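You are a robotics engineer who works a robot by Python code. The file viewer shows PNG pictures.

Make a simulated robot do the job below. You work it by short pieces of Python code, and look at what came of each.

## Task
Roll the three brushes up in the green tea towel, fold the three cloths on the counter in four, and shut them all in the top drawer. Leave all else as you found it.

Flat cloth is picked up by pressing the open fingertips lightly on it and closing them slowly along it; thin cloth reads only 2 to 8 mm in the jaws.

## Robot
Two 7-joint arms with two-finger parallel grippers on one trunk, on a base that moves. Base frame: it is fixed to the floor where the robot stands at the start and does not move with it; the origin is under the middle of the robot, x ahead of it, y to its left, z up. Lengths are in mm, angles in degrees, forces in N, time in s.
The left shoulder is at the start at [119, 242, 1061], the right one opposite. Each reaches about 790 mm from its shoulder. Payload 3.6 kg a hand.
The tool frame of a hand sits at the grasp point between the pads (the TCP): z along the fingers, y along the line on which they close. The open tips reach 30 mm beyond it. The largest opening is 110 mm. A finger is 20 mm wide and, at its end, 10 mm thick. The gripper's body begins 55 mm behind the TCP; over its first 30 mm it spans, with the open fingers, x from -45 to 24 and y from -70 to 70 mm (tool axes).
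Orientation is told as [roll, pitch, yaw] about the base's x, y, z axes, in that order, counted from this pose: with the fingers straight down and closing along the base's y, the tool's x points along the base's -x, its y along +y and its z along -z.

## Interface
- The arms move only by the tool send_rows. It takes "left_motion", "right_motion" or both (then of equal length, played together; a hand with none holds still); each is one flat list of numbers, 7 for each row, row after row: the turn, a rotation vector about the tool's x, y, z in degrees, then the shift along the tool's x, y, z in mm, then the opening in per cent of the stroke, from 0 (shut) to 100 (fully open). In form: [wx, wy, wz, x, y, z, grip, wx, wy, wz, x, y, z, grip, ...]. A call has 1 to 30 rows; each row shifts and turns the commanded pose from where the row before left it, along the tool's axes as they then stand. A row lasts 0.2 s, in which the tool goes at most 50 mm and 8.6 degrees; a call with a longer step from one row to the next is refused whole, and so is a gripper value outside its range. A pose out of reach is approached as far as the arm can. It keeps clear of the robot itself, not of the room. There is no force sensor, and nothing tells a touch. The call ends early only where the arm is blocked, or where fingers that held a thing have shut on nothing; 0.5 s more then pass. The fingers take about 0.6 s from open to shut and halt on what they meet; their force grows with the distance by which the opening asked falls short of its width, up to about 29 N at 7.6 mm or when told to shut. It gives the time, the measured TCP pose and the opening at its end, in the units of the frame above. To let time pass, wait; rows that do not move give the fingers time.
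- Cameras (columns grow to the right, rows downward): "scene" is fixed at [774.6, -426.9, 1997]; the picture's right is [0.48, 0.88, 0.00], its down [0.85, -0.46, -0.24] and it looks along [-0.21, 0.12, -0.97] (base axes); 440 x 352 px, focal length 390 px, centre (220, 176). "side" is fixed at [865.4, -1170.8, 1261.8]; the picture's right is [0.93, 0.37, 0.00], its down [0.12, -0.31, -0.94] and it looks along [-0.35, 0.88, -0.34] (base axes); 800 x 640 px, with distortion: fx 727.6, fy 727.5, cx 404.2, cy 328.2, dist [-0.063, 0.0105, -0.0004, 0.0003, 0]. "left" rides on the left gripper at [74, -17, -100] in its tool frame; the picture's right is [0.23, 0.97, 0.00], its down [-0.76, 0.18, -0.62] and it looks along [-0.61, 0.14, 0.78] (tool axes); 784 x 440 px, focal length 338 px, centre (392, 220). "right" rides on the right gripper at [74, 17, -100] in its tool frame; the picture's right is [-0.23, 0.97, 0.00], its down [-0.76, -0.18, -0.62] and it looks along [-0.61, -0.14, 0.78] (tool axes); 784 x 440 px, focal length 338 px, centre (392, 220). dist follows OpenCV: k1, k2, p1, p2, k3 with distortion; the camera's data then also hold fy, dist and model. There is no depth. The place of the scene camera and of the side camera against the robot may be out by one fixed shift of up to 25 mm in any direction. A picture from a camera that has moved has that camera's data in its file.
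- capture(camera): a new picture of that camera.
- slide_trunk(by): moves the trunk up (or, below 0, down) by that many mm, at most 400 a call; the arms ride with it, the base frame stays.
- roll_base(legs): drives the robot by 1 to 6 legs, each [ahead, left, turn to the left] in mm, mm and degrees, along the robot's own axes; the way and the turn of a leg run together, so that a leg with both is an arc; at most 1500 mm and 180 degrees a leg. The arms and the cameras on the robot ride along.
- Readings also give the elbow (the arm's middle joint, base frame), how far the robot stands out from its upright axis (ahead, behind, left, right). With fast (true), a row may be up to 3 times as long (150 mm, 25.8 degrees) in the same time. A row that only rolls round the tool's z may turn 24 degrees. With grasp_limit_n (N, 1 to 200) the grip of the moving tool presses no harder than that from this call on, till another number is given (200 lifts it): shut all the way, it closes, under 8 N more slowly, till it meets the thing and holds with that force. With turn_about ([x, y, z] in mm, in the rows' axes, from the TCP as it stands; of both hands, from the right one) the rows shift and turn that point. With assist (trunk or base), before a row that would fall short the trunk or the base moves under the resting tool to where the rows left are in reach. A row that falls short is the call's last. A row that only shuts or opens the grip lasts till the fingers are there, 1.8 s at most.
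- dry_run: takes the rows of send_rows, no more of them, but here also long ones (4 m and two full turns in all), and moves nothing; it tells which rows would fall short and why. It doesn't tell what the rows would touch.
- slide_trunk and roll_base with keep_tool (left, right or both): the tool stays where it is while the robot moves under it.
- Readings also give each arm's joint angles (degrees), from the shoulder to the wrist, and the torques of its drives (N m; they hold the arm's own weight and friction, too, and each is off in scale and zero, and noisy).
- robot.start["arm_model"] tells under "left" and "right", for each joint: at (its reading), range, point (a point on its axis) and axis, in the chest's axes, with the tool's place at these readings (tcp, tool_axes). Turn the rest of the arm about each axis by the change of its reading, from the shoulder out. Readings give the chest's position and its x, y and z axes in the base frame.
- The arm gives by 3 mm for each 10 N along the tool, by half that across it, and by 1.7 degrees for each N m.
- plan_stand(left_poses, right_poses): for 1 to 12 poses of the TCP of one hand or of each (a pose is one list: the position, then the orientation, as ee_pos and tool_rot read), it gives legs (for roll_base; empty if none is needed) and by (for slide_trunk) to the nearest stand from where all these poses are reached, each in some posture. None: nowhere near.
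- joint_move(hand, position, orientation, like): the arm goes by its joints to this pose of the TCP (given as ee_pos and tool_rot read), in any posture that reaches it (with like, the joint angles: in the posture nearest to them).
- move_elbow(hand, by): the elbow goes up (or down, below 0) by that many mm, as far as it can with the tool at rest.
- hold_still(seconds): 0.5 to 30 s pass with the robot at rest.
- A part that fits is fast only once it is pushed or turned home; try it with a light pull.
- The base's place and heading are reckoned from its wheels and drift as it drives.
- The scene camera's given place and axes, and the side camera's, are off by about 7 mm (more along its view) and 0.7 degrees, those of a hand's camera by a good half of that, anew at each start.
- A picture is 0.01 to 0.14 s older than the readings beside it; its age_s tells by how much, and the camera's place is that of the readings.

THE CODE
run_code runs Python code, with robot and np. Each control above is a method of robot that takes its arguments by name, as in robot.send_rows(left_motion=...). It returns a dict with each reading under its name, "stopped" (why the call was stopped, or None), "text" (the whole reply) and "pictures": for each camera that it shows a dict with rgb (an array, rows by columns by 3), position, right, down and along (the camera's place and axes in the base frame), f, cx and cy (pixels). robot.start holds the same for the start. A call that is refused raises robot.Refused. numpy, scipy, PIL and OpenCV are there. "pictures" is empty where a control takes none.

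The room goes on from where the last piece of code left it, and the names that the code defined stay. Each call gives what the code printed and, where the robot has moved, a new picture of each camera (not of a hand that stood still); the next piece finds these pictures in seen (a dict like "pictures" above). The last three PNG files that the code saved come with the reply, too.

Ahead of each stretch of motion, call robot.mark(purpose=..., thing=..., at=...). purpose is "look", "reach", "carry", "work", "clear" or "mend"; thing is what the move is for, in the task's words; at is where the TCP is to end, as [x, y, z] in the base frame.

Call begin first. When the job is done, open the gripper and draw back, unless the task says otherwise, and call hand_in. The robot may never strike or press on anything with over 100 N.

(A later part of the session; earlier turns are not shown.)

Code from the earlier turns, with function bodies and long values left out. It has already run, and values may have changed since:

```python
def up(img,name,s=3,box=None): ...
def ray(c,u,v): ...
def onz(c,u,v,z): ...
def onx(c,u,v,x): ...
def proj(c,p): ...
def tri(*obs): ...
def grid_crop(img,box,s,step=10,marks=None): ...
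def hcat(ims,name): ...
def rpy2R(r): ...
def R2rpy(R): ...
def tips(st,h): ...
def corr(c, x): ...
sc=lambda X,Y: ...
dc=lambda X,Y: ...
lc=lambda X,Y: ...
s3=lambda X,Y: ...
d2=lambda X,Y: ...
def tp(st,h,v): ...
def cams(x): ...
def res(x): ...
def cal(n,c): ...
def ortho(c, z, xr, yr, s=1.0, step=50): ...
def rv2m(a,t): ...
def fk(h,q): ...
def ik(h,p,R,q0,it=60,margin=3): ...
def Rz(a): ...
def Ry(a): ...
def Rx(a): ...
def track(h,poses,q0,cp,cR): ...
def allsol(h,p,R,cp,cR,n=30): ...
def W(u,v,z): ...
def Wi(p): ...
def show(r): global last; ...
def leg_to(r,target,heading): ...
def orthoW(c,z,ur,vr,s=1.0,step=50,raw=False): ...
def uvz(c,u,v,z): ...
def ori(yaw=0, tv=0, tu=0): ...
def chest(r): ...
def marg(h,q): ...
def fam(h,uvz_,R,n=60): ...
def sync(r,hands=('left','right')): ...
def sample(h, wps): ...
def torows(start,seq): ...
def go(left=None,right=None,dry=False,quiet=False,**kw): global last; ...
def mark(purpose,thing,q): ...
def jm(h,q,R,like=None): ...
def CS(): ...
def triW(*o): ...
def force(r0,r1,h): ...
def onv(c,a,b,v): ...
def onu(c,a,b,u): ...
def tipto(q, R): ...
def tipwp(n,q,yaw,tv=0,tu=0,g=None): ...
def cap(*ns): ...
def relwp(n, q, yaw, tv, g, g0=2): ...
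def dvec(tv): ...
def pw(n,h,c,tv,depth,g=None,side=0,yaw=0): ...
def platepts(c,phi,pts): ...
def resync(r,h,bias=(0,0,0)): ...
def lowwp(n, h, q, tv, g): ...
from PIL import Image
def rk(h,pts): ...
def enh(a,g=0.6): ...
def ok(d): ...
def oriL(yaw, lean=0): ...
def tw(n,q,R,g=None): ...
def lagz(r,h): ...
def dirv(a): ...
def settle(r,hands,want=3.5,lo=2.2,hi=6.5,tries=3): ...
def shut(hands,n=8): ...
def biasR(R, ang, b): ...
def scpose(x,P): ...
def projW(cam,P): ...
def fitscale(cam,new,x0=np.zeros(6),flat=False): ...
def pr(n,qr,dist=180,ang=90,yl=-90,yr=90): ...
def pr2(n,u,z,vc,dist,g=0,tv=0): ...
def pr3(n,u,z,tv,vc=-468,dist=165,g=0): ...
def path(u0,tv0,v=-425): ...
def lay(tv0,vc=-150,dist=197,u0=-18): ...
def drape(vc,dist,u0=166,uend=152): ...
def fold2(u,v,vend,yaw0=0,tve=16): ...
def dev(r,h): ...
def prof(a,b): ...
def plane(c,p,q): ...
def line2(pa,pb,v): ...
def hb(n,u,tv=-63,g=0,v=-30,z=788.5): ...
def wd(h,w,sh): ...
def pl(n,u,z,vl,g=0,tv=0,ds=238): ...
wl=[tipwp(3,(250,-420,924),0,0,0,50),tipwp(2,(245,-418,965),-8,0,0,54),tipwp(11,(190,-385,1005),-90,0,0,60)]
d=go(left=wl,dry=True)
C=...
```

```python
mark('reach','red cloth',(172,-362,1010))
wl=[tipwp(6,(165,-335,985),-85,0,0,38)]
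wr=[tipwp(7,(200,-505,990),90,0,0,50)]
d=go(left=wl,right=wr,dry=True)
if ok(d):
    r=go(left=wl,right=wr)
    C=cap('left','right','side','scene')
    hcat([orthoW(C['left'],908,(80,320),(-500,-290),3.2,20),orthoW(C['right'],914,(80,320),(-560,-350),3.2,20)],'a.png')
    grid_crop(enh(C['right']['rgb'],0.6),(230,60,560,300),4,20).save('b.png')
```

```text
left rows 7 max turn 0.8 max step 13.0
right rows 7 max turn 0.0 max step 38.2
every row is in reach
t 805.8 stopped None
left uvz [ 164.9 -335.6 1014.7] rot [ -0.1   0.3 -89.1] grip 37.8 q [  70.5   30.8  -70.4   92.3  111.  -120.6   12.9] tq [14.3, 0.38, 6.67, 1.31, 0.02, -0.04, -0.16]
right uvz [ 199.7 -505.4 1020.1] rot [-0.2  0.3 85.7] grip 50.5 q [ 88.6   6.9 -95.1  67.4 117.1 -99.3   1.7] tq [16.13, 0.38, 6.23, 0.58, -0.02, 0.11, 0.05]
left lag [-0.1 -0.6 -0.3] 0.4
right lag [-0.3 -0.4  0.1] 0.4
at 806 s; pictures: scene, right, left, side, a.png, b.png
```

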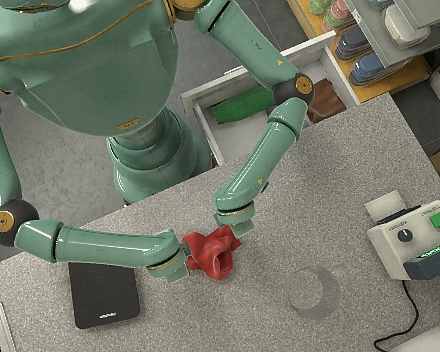

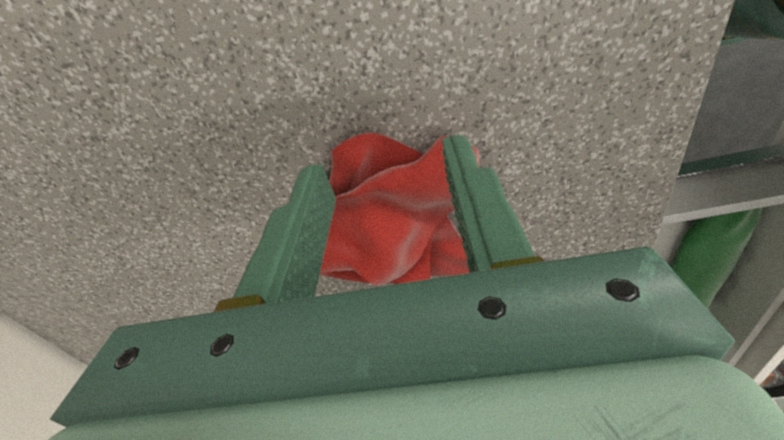

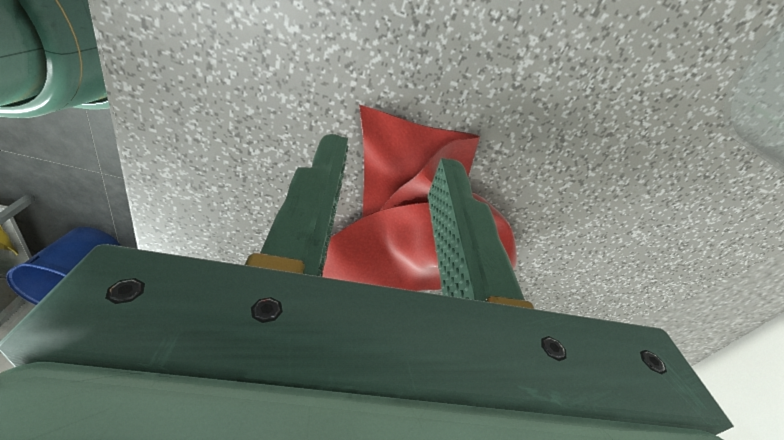

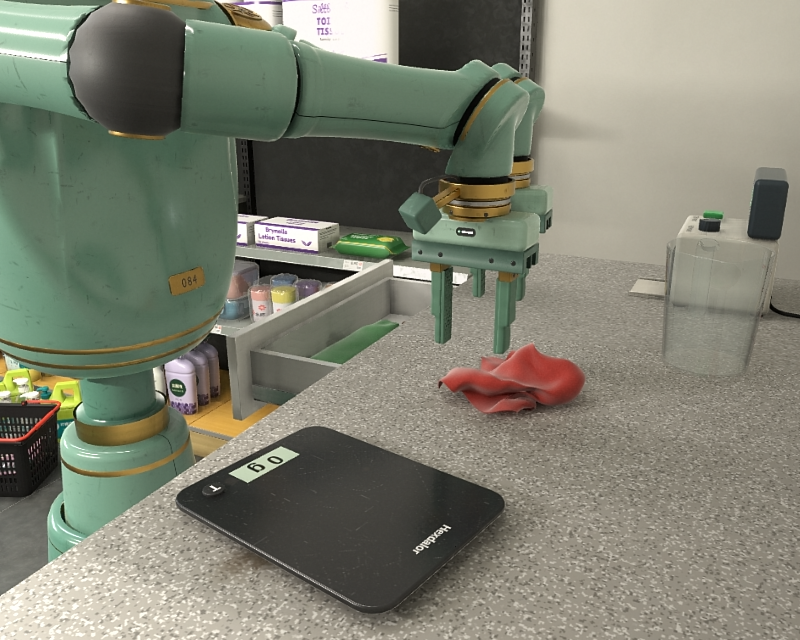

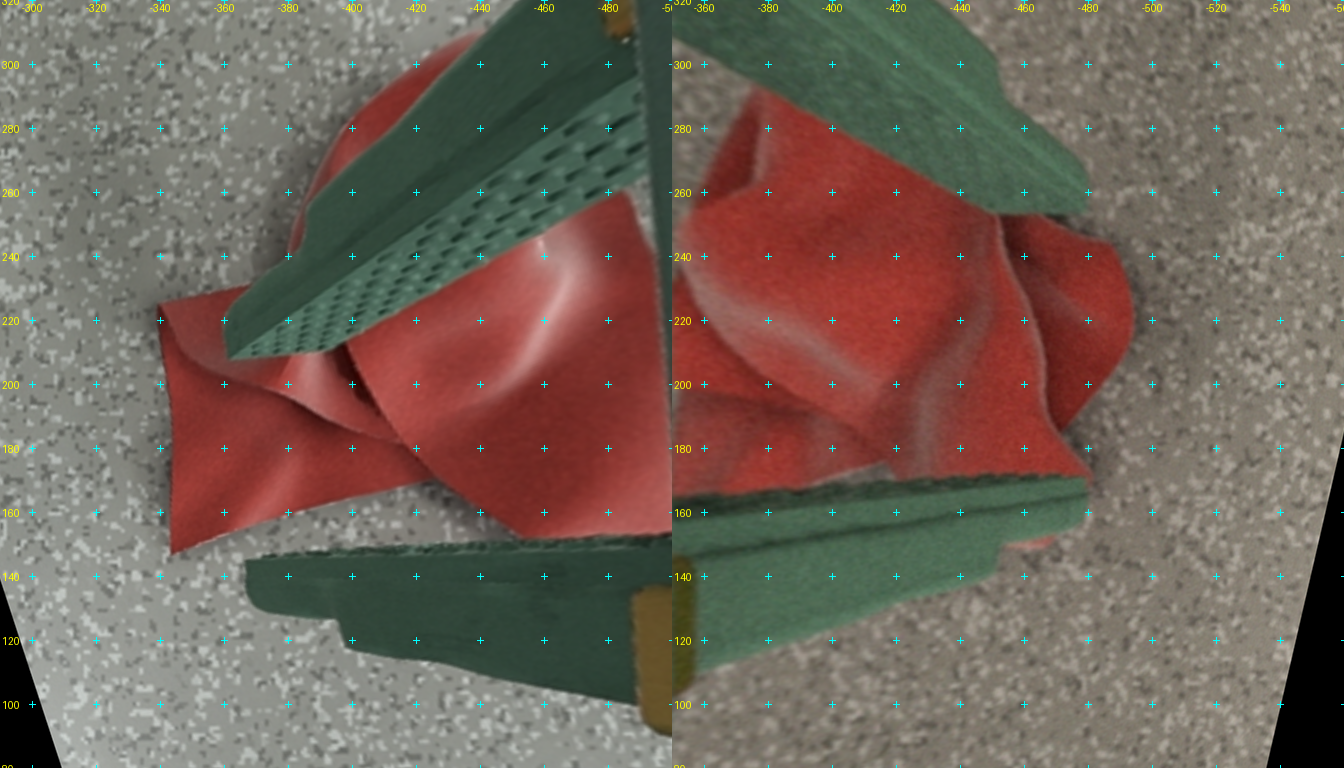

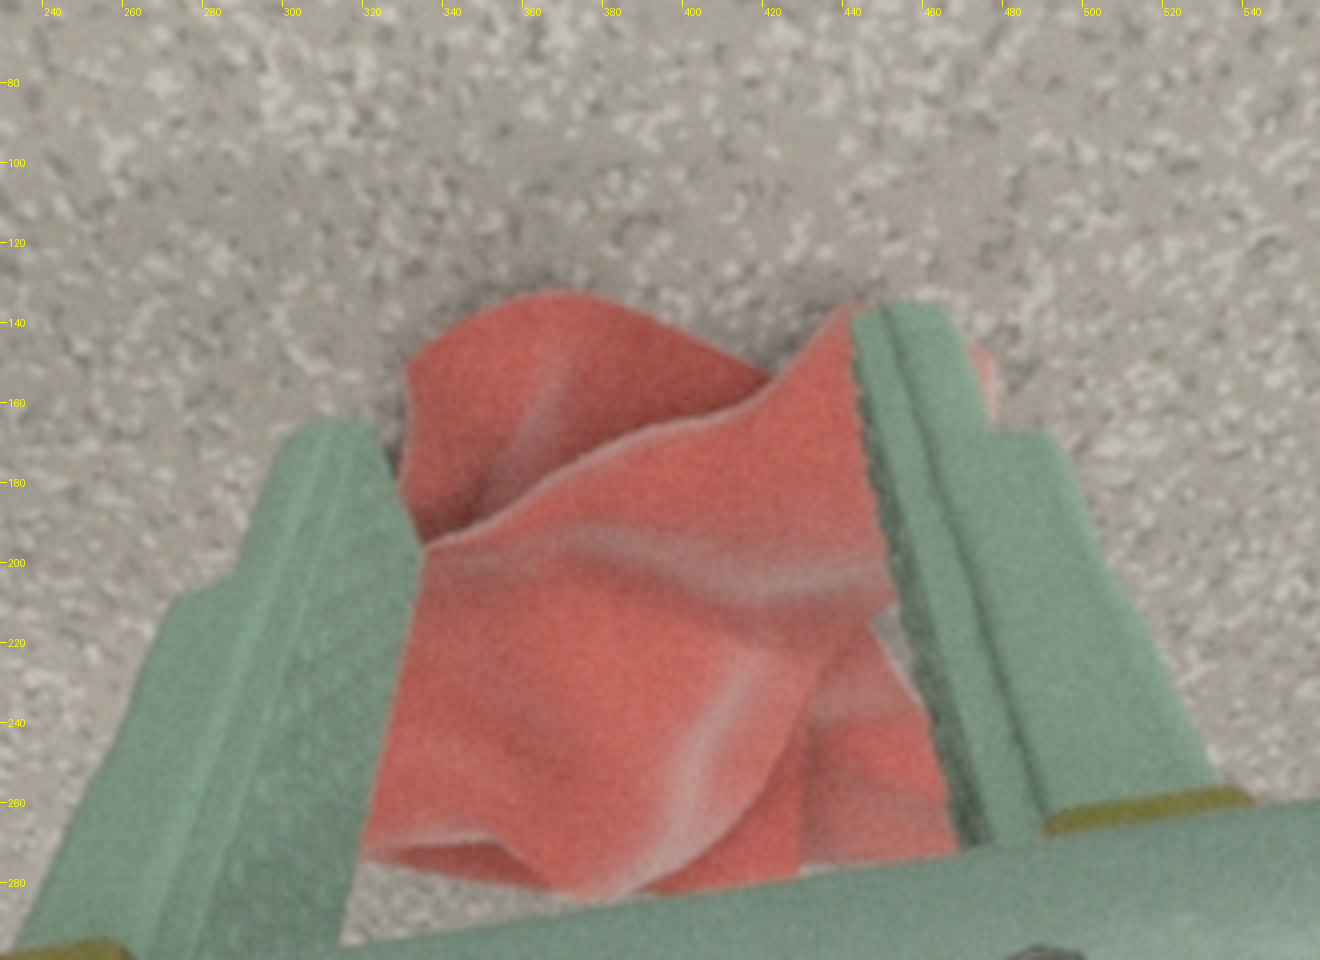

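```python
wl=[tipwp(6,(172,-358,940),-42,0,0,35),tipwp(2,(173,-362,902.5),-42,0,0,35)]
wr=[tipwp(6,(222,-494,940),105,0,0,34),tipwp(2,(223,-486,907),105,0,0,34)]
d=go(left=wl,right=wr,dry=True)
if ok(d):
    r=go(left=wl,right=wr)
    r=settle(r,['left','right'],want=4.2,lo=2.8,hi=6.5)
    print(dev(r,'left').round(2).tolist(),dev(r,'right').round(2).tolist())
    C=cap('left','right','side')
    hcat([Image.fromarray(enh(C['left']['rgb'],0.7)),Image.fromarray(enh(C['right']['rgb'],0.7))],'a.png')
    grid_crop(enh(C['side']['rgb'],0.7),(410,320,610,440),5,50).save('b.png')
```

```text
left rows 8 max turn 7.2 max step 20.9
right rows 8 max turn 2.5 max step 19.1
every row is in reach
t 807.9 stopped None
left uvz [ 172.4 -363.2  935.7] rot [  0.    0.  -46.4] grip 34.8 q [  65.7   24.6  -75.7   81.8   98.2 -106.5   46. ] tq [11.09, 0.26, 4.17, 1.26, 0.11, 0.21, -0.16]
right uvz [ 223.  -486.9  942.7] rot [ -0.4   0.  100.3] grip 33.5 q [ 78.3  -3.5 -92.3  45.  107.  -92.7 -26.7] tq [10.47, -1.99, 2.04, 0.83, 0.32, 0.45, -0.01]
left lag [-0.6 -1.2  3.2] 0.1
right lag [-0.  -0.9  5.7] 0.6
[0.0, 0.0, -0.12] [0.1, -0.39, -0.42]
at 808 s; pictures: scene, right, left, side, a.png, b.png
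```

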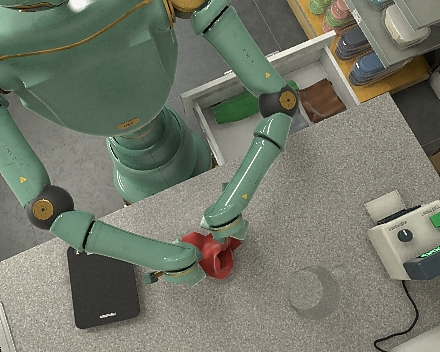

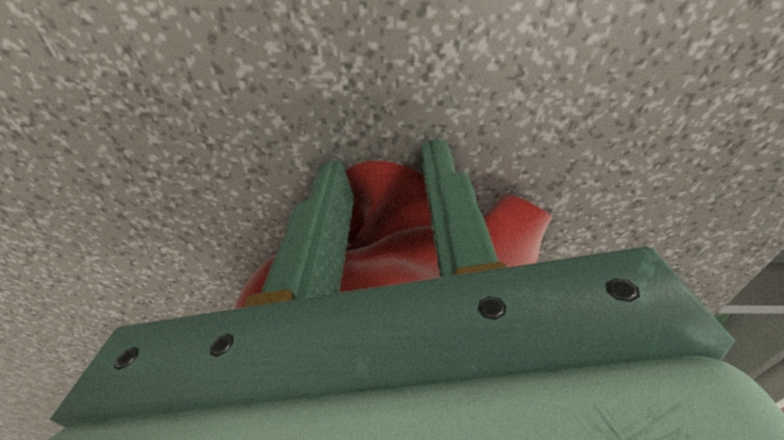

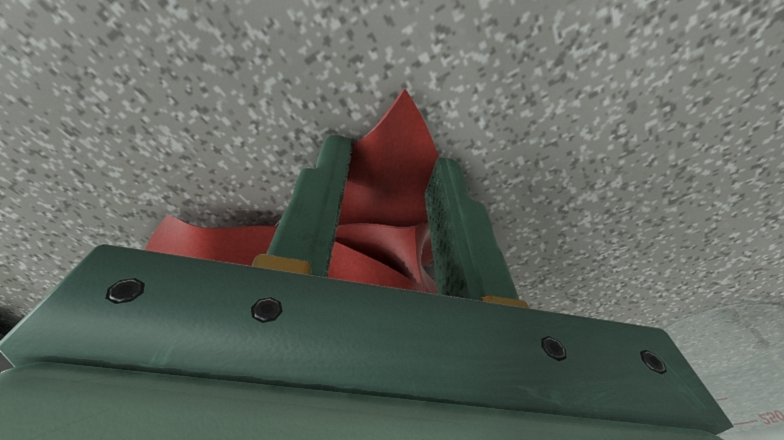

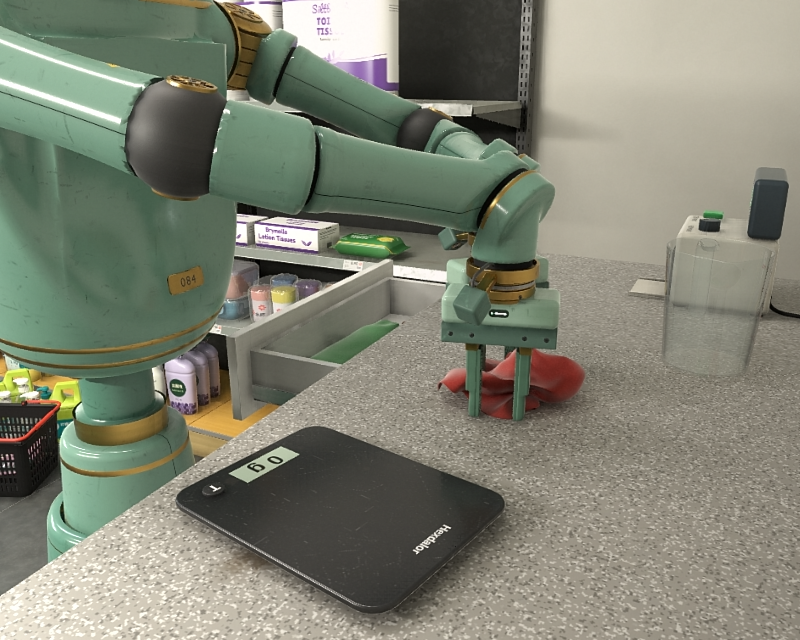

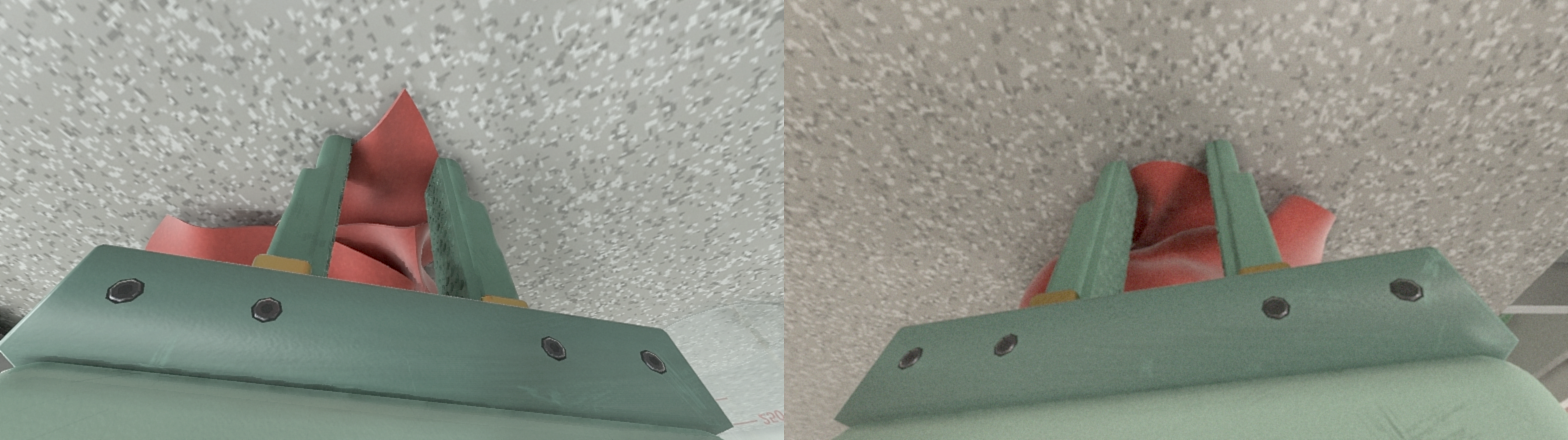

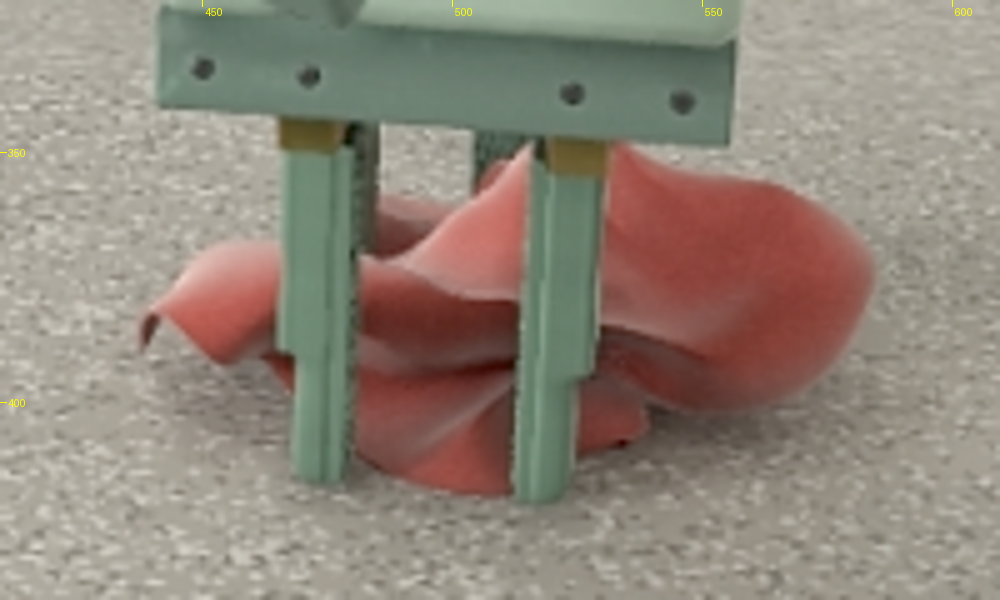

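```python
r=go(left=[(7,None,None,0),(2,None,None,0)],right=[tipwp(2,(222,-482,908.5),105,0,0,32),(5,None,None,0),(2,None,None,0)],quiet=True);print(r['left_grip_width'],r['right_grip_width'])
Ca=cap('right','side')
hcat([Image.fromarray(enh(Ca['right']['rgb'],0.7)),grid_crop(enh(Ca['side']['rgb'],0.7),(410,320,610,440),4,50)],'b.png')
if min(r['left_grip_width'],r['right_grip_width'])>1.5:
    mark('mend','red cloth',(110,-345,1180))
    w=[(tipwp(4,(168,-358,965),-58,0,0,0),tipwp(4,(205,-490,968),100,0,0,0))]
    wl=[a for a,b in w];wr=[b for a,b in w]
    d=go(left=wl,right=wr,dry=True)
    if ok(d):
        r=go(left=wl,right=wr)
        C=cap('left','right','side','scene')
        hcat([grid_crop(enh(C['side']['rgb'],0.7),(410,290,610,440),4,50),grid_crop(enh(C['scene']['rgb'],0.7),(140,180,280,300),5,50)],'a.png')
```

```text
left lag [-0.7 -1.4  3.3] 0.4
right lag [0.5 0.7 4.3] 0.7
2.4 7.6
left rows 4 max turn 4.0 max step 19.8
right rows 4 max turn 1.3 max step 19.7
every row is in reach
t 815.9 stopped None
left uvz [ 167.4 -358.3  994.7] rot [  0.2   0.  -62.1] grip 2.2 q [  70.6   27.6  -73.9   89.4  107.1 -115.3   38.4] tq [14.5, 0.21, 6.45, 1.2, 0.0, 0.04, -0.14]
right uvz [ 204.2 -490.2  998.5] rot [ 0.   0.1 95.6] grip 2.2 q [ 85.2   3.  -93.7  61.2 114.1 -98.6 -10.6] tq [16.36, 0.04, 6.17, 0.91, 0.14, 0.08, 0.04]
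left lag [-0.6 -0.3 -0.3] 0.3
right lag [-0.8 -0.2  0.5] 0.2
at 816 s; pictures: scene, right, left, side, b.png, a.png
```

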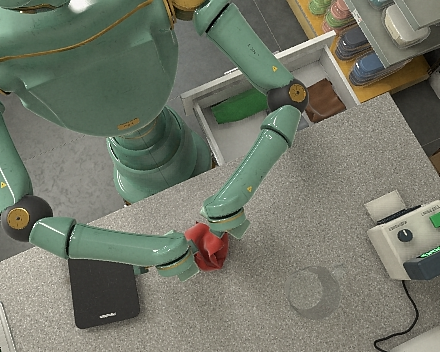

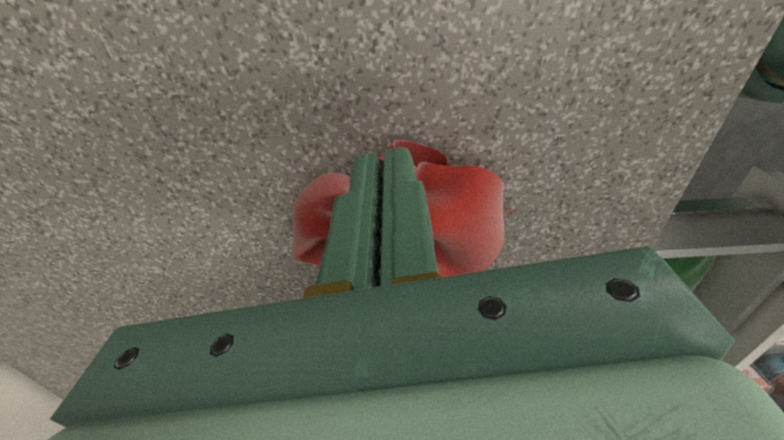

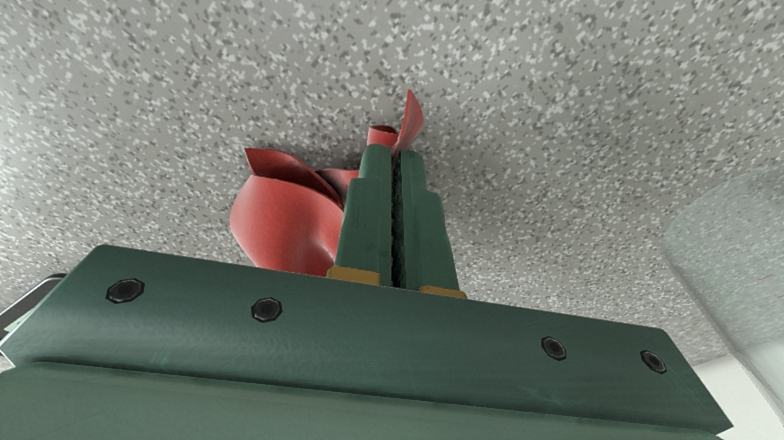

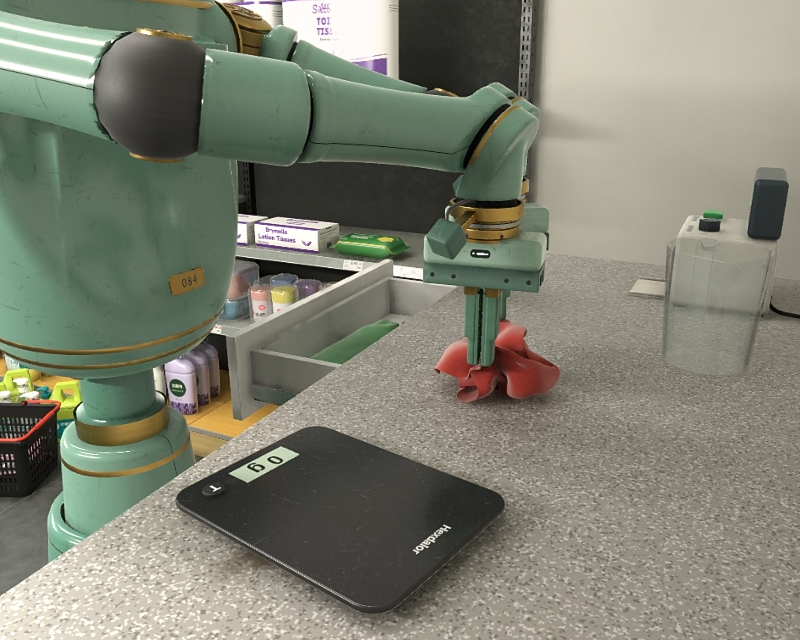

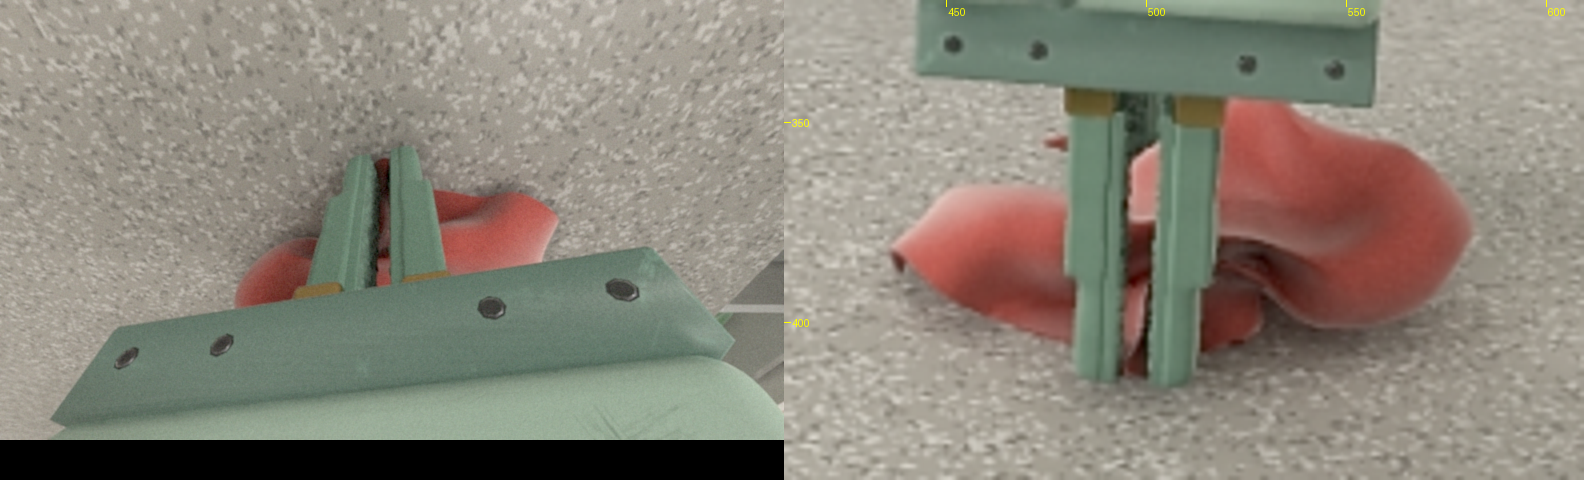

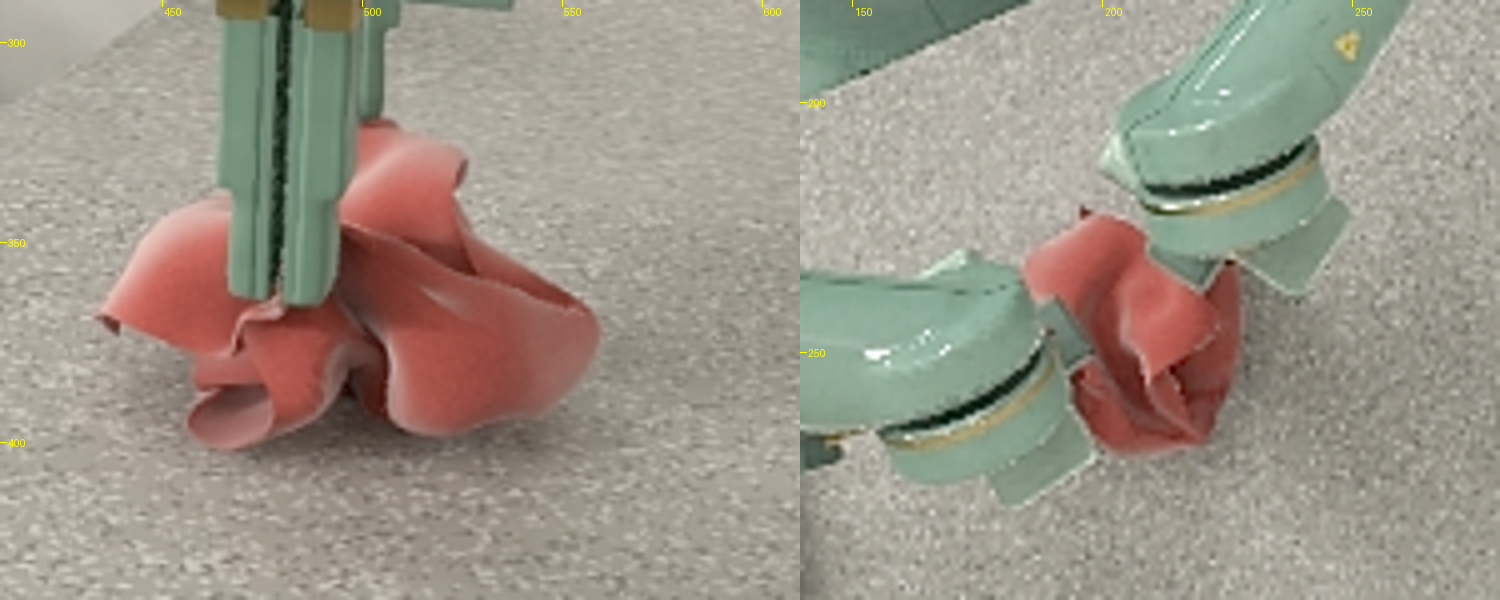

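```python
w=[(tipwp(5,(125,-350,1050),-80,0,0,0),tipwp(5,(145,-492,1053),94,0,0,0)),pr2(4,85,1150,-420,152)]
wl=[a for a,b in w];wr=[b for a,b in w]
d=go(left=wl,right=wr,dry=True)
if ok(d):
    r=go(left=wl,right=wr)
    C=cap('left','right','side','scene')
    hcat([grid_crop(enh(C['side']['rgb'],0.7),(330,140,560,410),3.2,50),grid_crop(enh(C['scene']['rgb'],0.7),(120,150,280,290),5,50)],'a.png')
```

```text
left rows 9 max turn 4.4 max step 33.1
right rows 9 max turn 1.2 max step 35.1
every row is in reach
t 818.4 stopped None
left uvz [  84.9 -344.  1180.4] rot [  0.1  -0.1 -94.2] grip 2.4 q [  95.6   37.4  -75.3  112.   144.4 -130.7   32.9] tq [12.31, -0.73, 6.87, -1.38, 0.03, -0.05, -0.17]
right uvz [  88.4 -495.4 1183.4] rot [ 0.   0.  85.6] grip 2.2 q [ 111.1   13.6  -93.6   96.3  140.7 -107.6   26.6] tq [13.5, 0.78, 6.63, -2.96, 0.15, -0.03, 0.01]
left lag [-0.1 -0.   0.4] 0.2
right lag [-0.6  0.6  0.4] 0.1
at 819 s; pictures: scene, right, left, side, a.png
```

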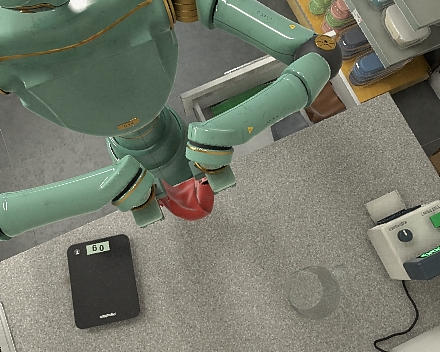

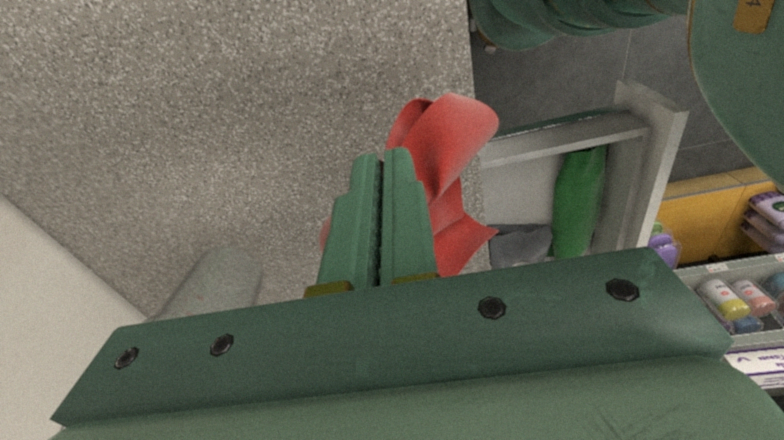

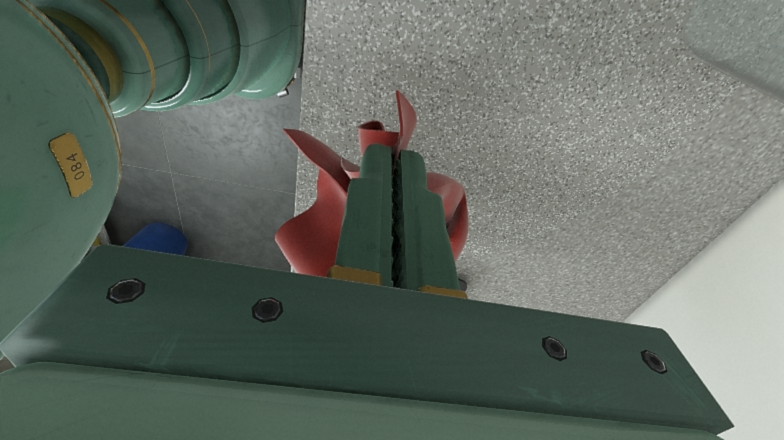

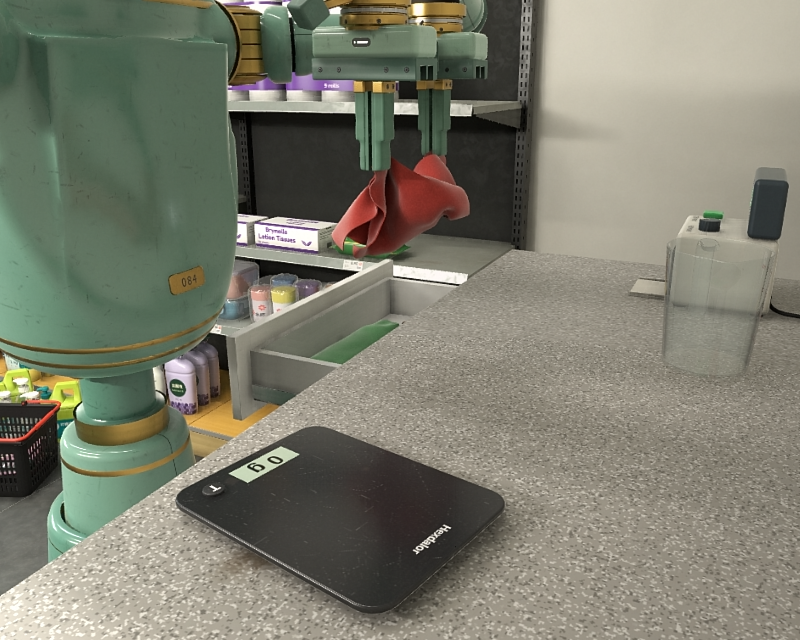

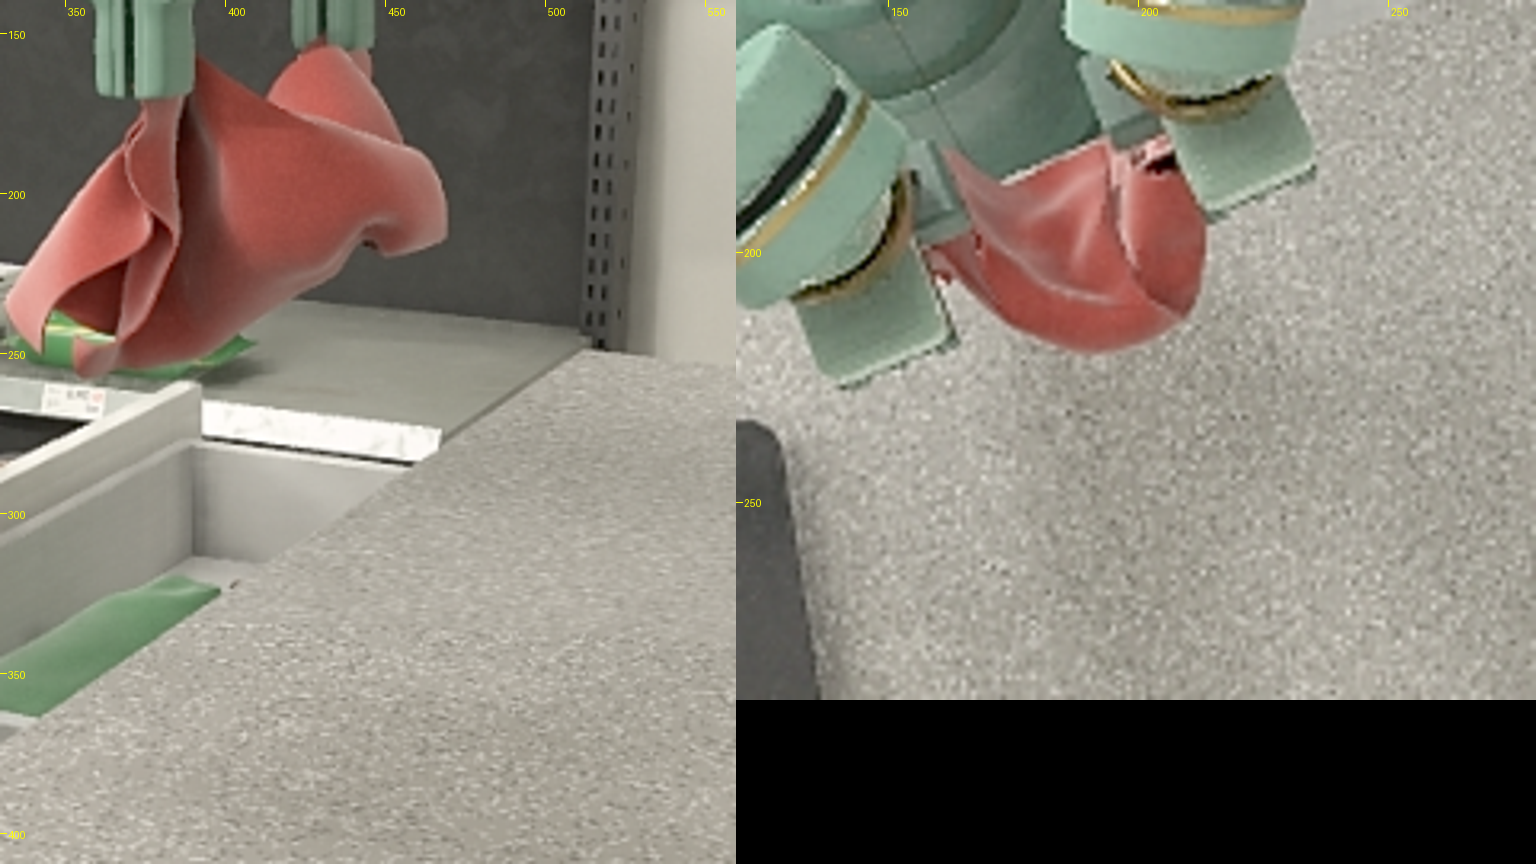

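```python
mark('mend','red cloth',(130,-370,1280))
wl=[(2,None,None,None),tipwp(6,(130,-370,1250),-90,0,0,0)]
wr=[tipwp(2,(89,-496,1153),90,0,0,30),tipwp(6,(130,-590,1090),90,0,0,50)]
d=go(left=wl,right=wr,dry=True)
if ok(d):
    r=go(left=wl,right=wr)
    C=cap('left','right','side','scene')
    hcat([grid_crop(enh(C['side']['rgb'],0.7),(360,50,580,410),2.6,50),grid_crop(enh(C['scene']['rgb'],0.7),(120,150,280,290),5,50)],'a.png')
```

```text
left rows 8 max turn 0.0 max step 24.6
right rows 8 max turn 0.0 max step 26.3
every row is in reach
t 821.9 stopped None
left uvz [ 128.8 -370.4 1279.8] rot [  0.1  -0.2 -94.1] grip 2.4 q [ 111.9   27.5  -80.3   90.9  157.9 -136.2   28.4] tq [13.72, 0.29, 7.02, -2.02, -0.05, 0.05, -0.13]
right uvz [ 129.7 -589.6 1120.3] rot [ 0.  -0.1 85.8] grip 50.2 q [ 101.4   28.3  -94.5   99.9  129.8 -106.3   15.1] tq [15.03, -0.11, 6.85, -0.75, 0.12, -0.03, 0.06]
left lag [-1.2 -0.4 -0.2] 0.3
right lag [-0.3  0.4  0.3] 0.1
at 824 s; pictures: scene, right, left, side, a.png
```

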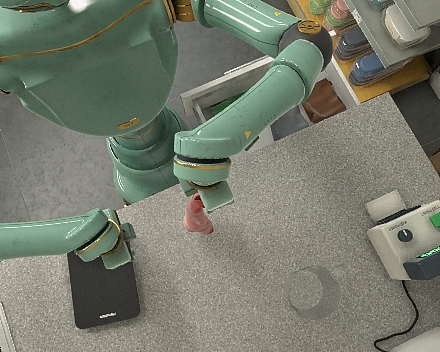

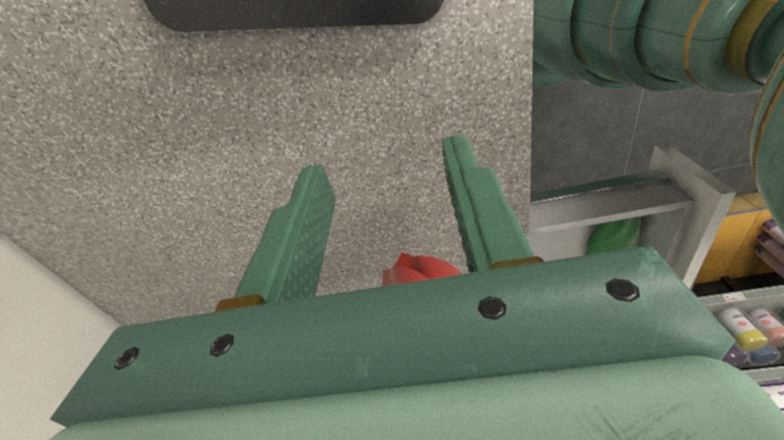

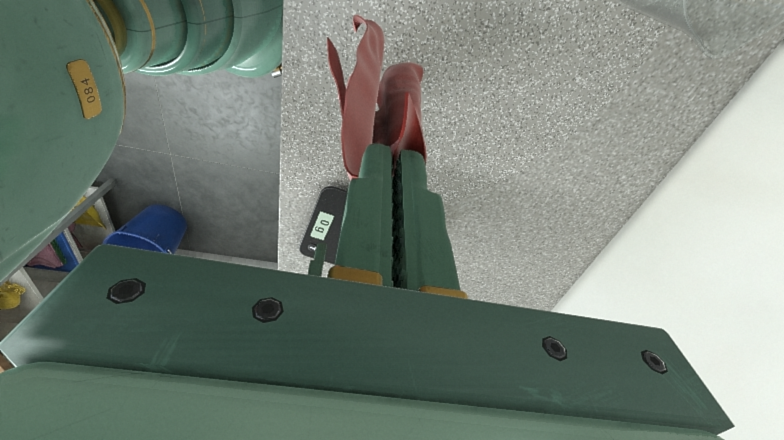

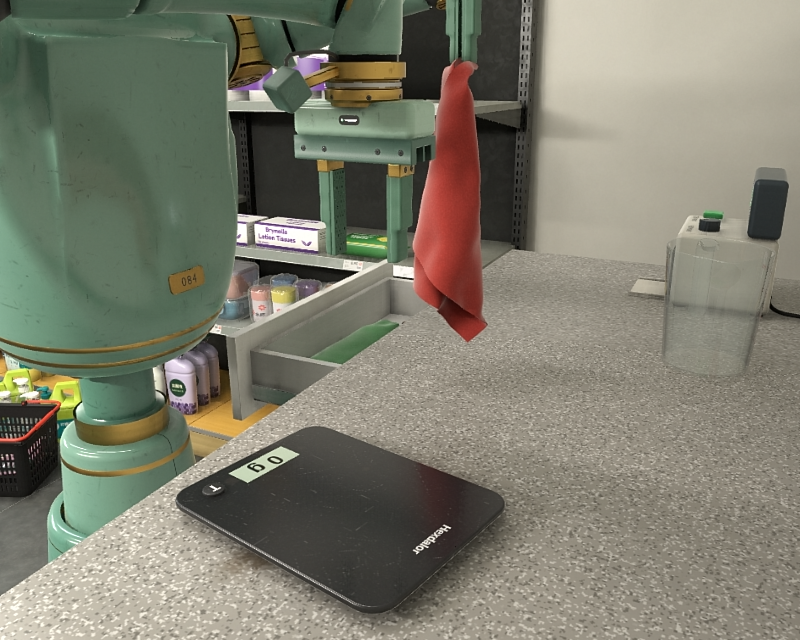

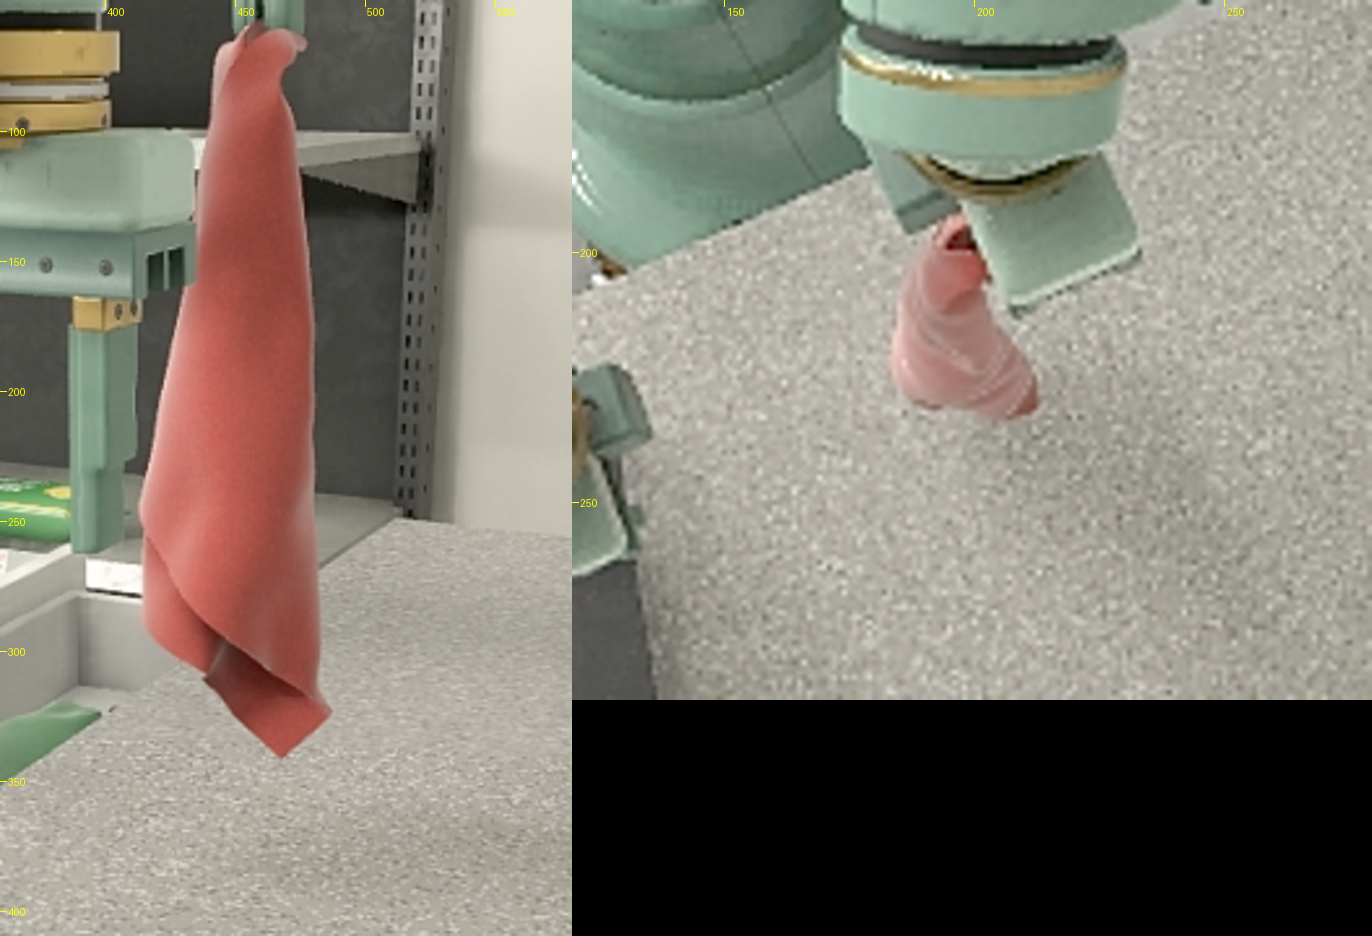

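```python
mark('mend','red cloth',(140,-185,960))
wl=[tipwp(11,(140,-470,1250),0,0,0,0),tipwp(2,(140,-462,1222),0,0,0,0),tipwp(5,(140,-370,1120),0,0,0,0),tipwp(5,(140,-275,1015),0,0,0,0),tipwp(5,(140,-185,935),0,0,0,0)]
wr=[tipwp(6,(130,-665,1050),90,0,0,40)]
d=go(left=wl,right=wr,dry=True)
if ok(d):
    r=go(left=wl[:1],right=wr)
    C=cap('left','side')
    hcat([Image.fromarray(enh(C['left']['rgb'],0.7)),grid_crop(enh(C['side']['rgb'],0.7),(330,50,550,410),2.4,50)],'a.png')
```

```text
left rows 28 max turn 8.2 max step 30.1
right rows 28 max turn 0.0 max step 18.6
every row is in reach
t 827.1 stopped None
left uvz [ 140.2 -470.8 1279.8] rot [ 0.1  0.  -4. ] grip 2.4 q [ 128.1    9.2 -104.6   76.2  160.  -110.5   98.6] tq [13.74, 2.92, 5.08, -4.54, -0.04, 0.01, -0.13]
right uvz [ 129.4 -664.8 1080.4] rot [ 0.   0.2 85.5] grip 40.2 q [  96.3   40.4  -94.7  105.2  123.4 -104.6    8.1] tq [13.91, 0.35, 6.96, 0.07, 0.04, 0.05, 0.01]
left lag [ 0.2 -0.8 -0.2] 0.3
right lag [-0.6  0.2  0.4] 0.3
at 828 s; pictures: scene, right, left, side, a.png
```

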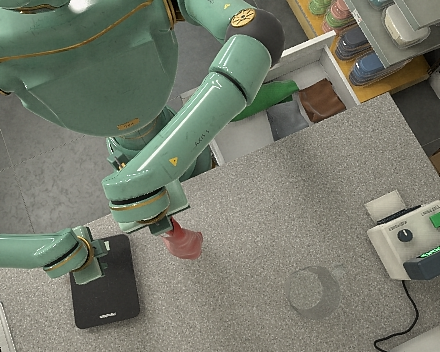

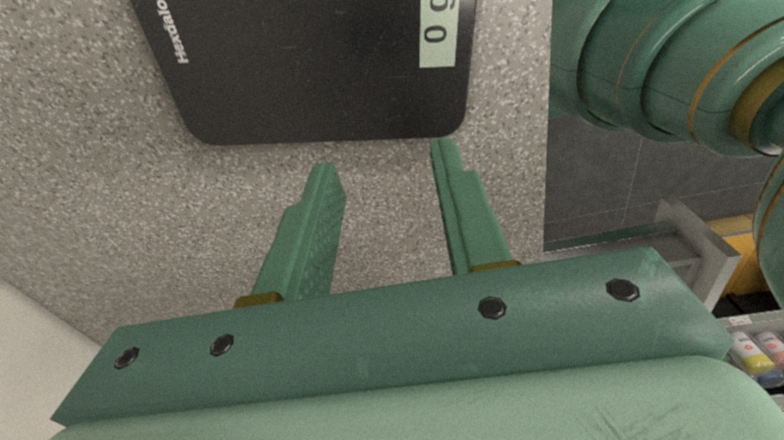

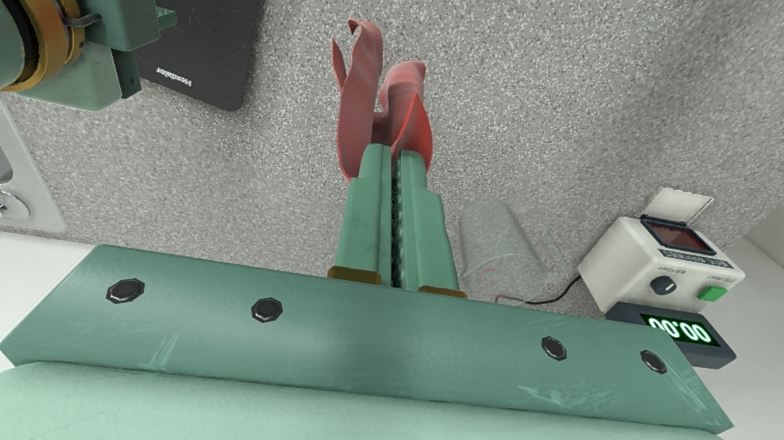

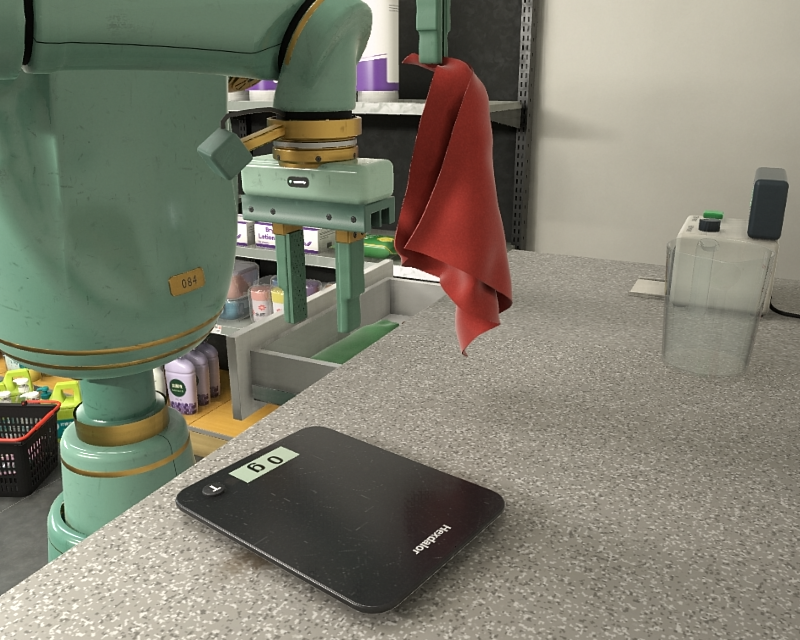

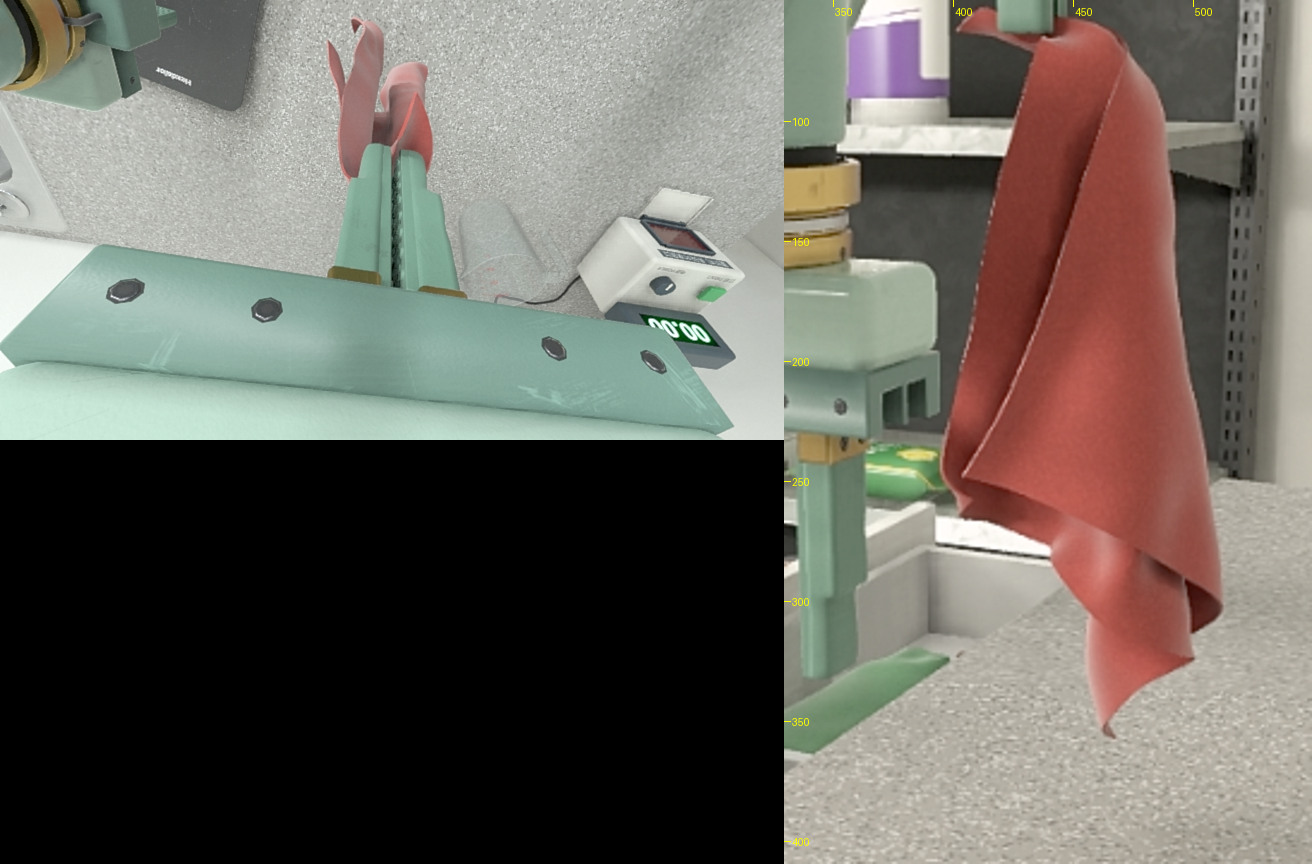

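```python
wl=[tipwp(2,(140,-458,1218),0,0,0,0),tipwp(5,(140,-365,1118),0,0,0,0),tipwp(5,(140,-272,1015),0,0,0,0),tipwp(5,(140,-190,935),0,0,0,0),(4,None,None,None)]
wr=[(13,None,None,None),tipwp(8,(112,-440,1000),90,0,0,36)]
d=go(left=wl,right=wr,dry=True)
if ok(d):
    r=go(left=wl,right=wr)
    C=cap('left','side','right','scene')
    hcat([orthoW(C['right'],920,(20,260),(-540,-300),3.2,20),grid_crop(enh(C['side']['rgb'],0.7),(380,290,580,440),4.5,50)],'a.png')
```

```text
left rows 21 max turn 0.0 max step 29.3
right rows 21 max turn 0.0 max step 38.4
every row is in reach
t 833.4 stopped None
left uvz [ 139.9 -191.1  964.7] rot [ 0.2  0.1 -4.3] grip 2.4 q [  93.    51.8 -111.8   97.3  108.9  -80.1   68.9] tq [12.59, 0.73, 6.69, -0.83, -0.01, 0.03, -0.05]
right uvz [ 111.6 -439.4 1030.2] rot [-0.1  0.2 85.5] grip 37.3 q [ 91.2   2.3 -97.6  82.4 118.  -98.7  21.2] tq [14.44, 0.33, 7.0, 0.68, -0.07, 0.09, -0.02]
left lag [-0.1 -1.1 -0.3] 0.2
right lag [-0.4  0.6  0.2] 0.3
at 833 s; pictures: scene, right, left, side, a.png
```

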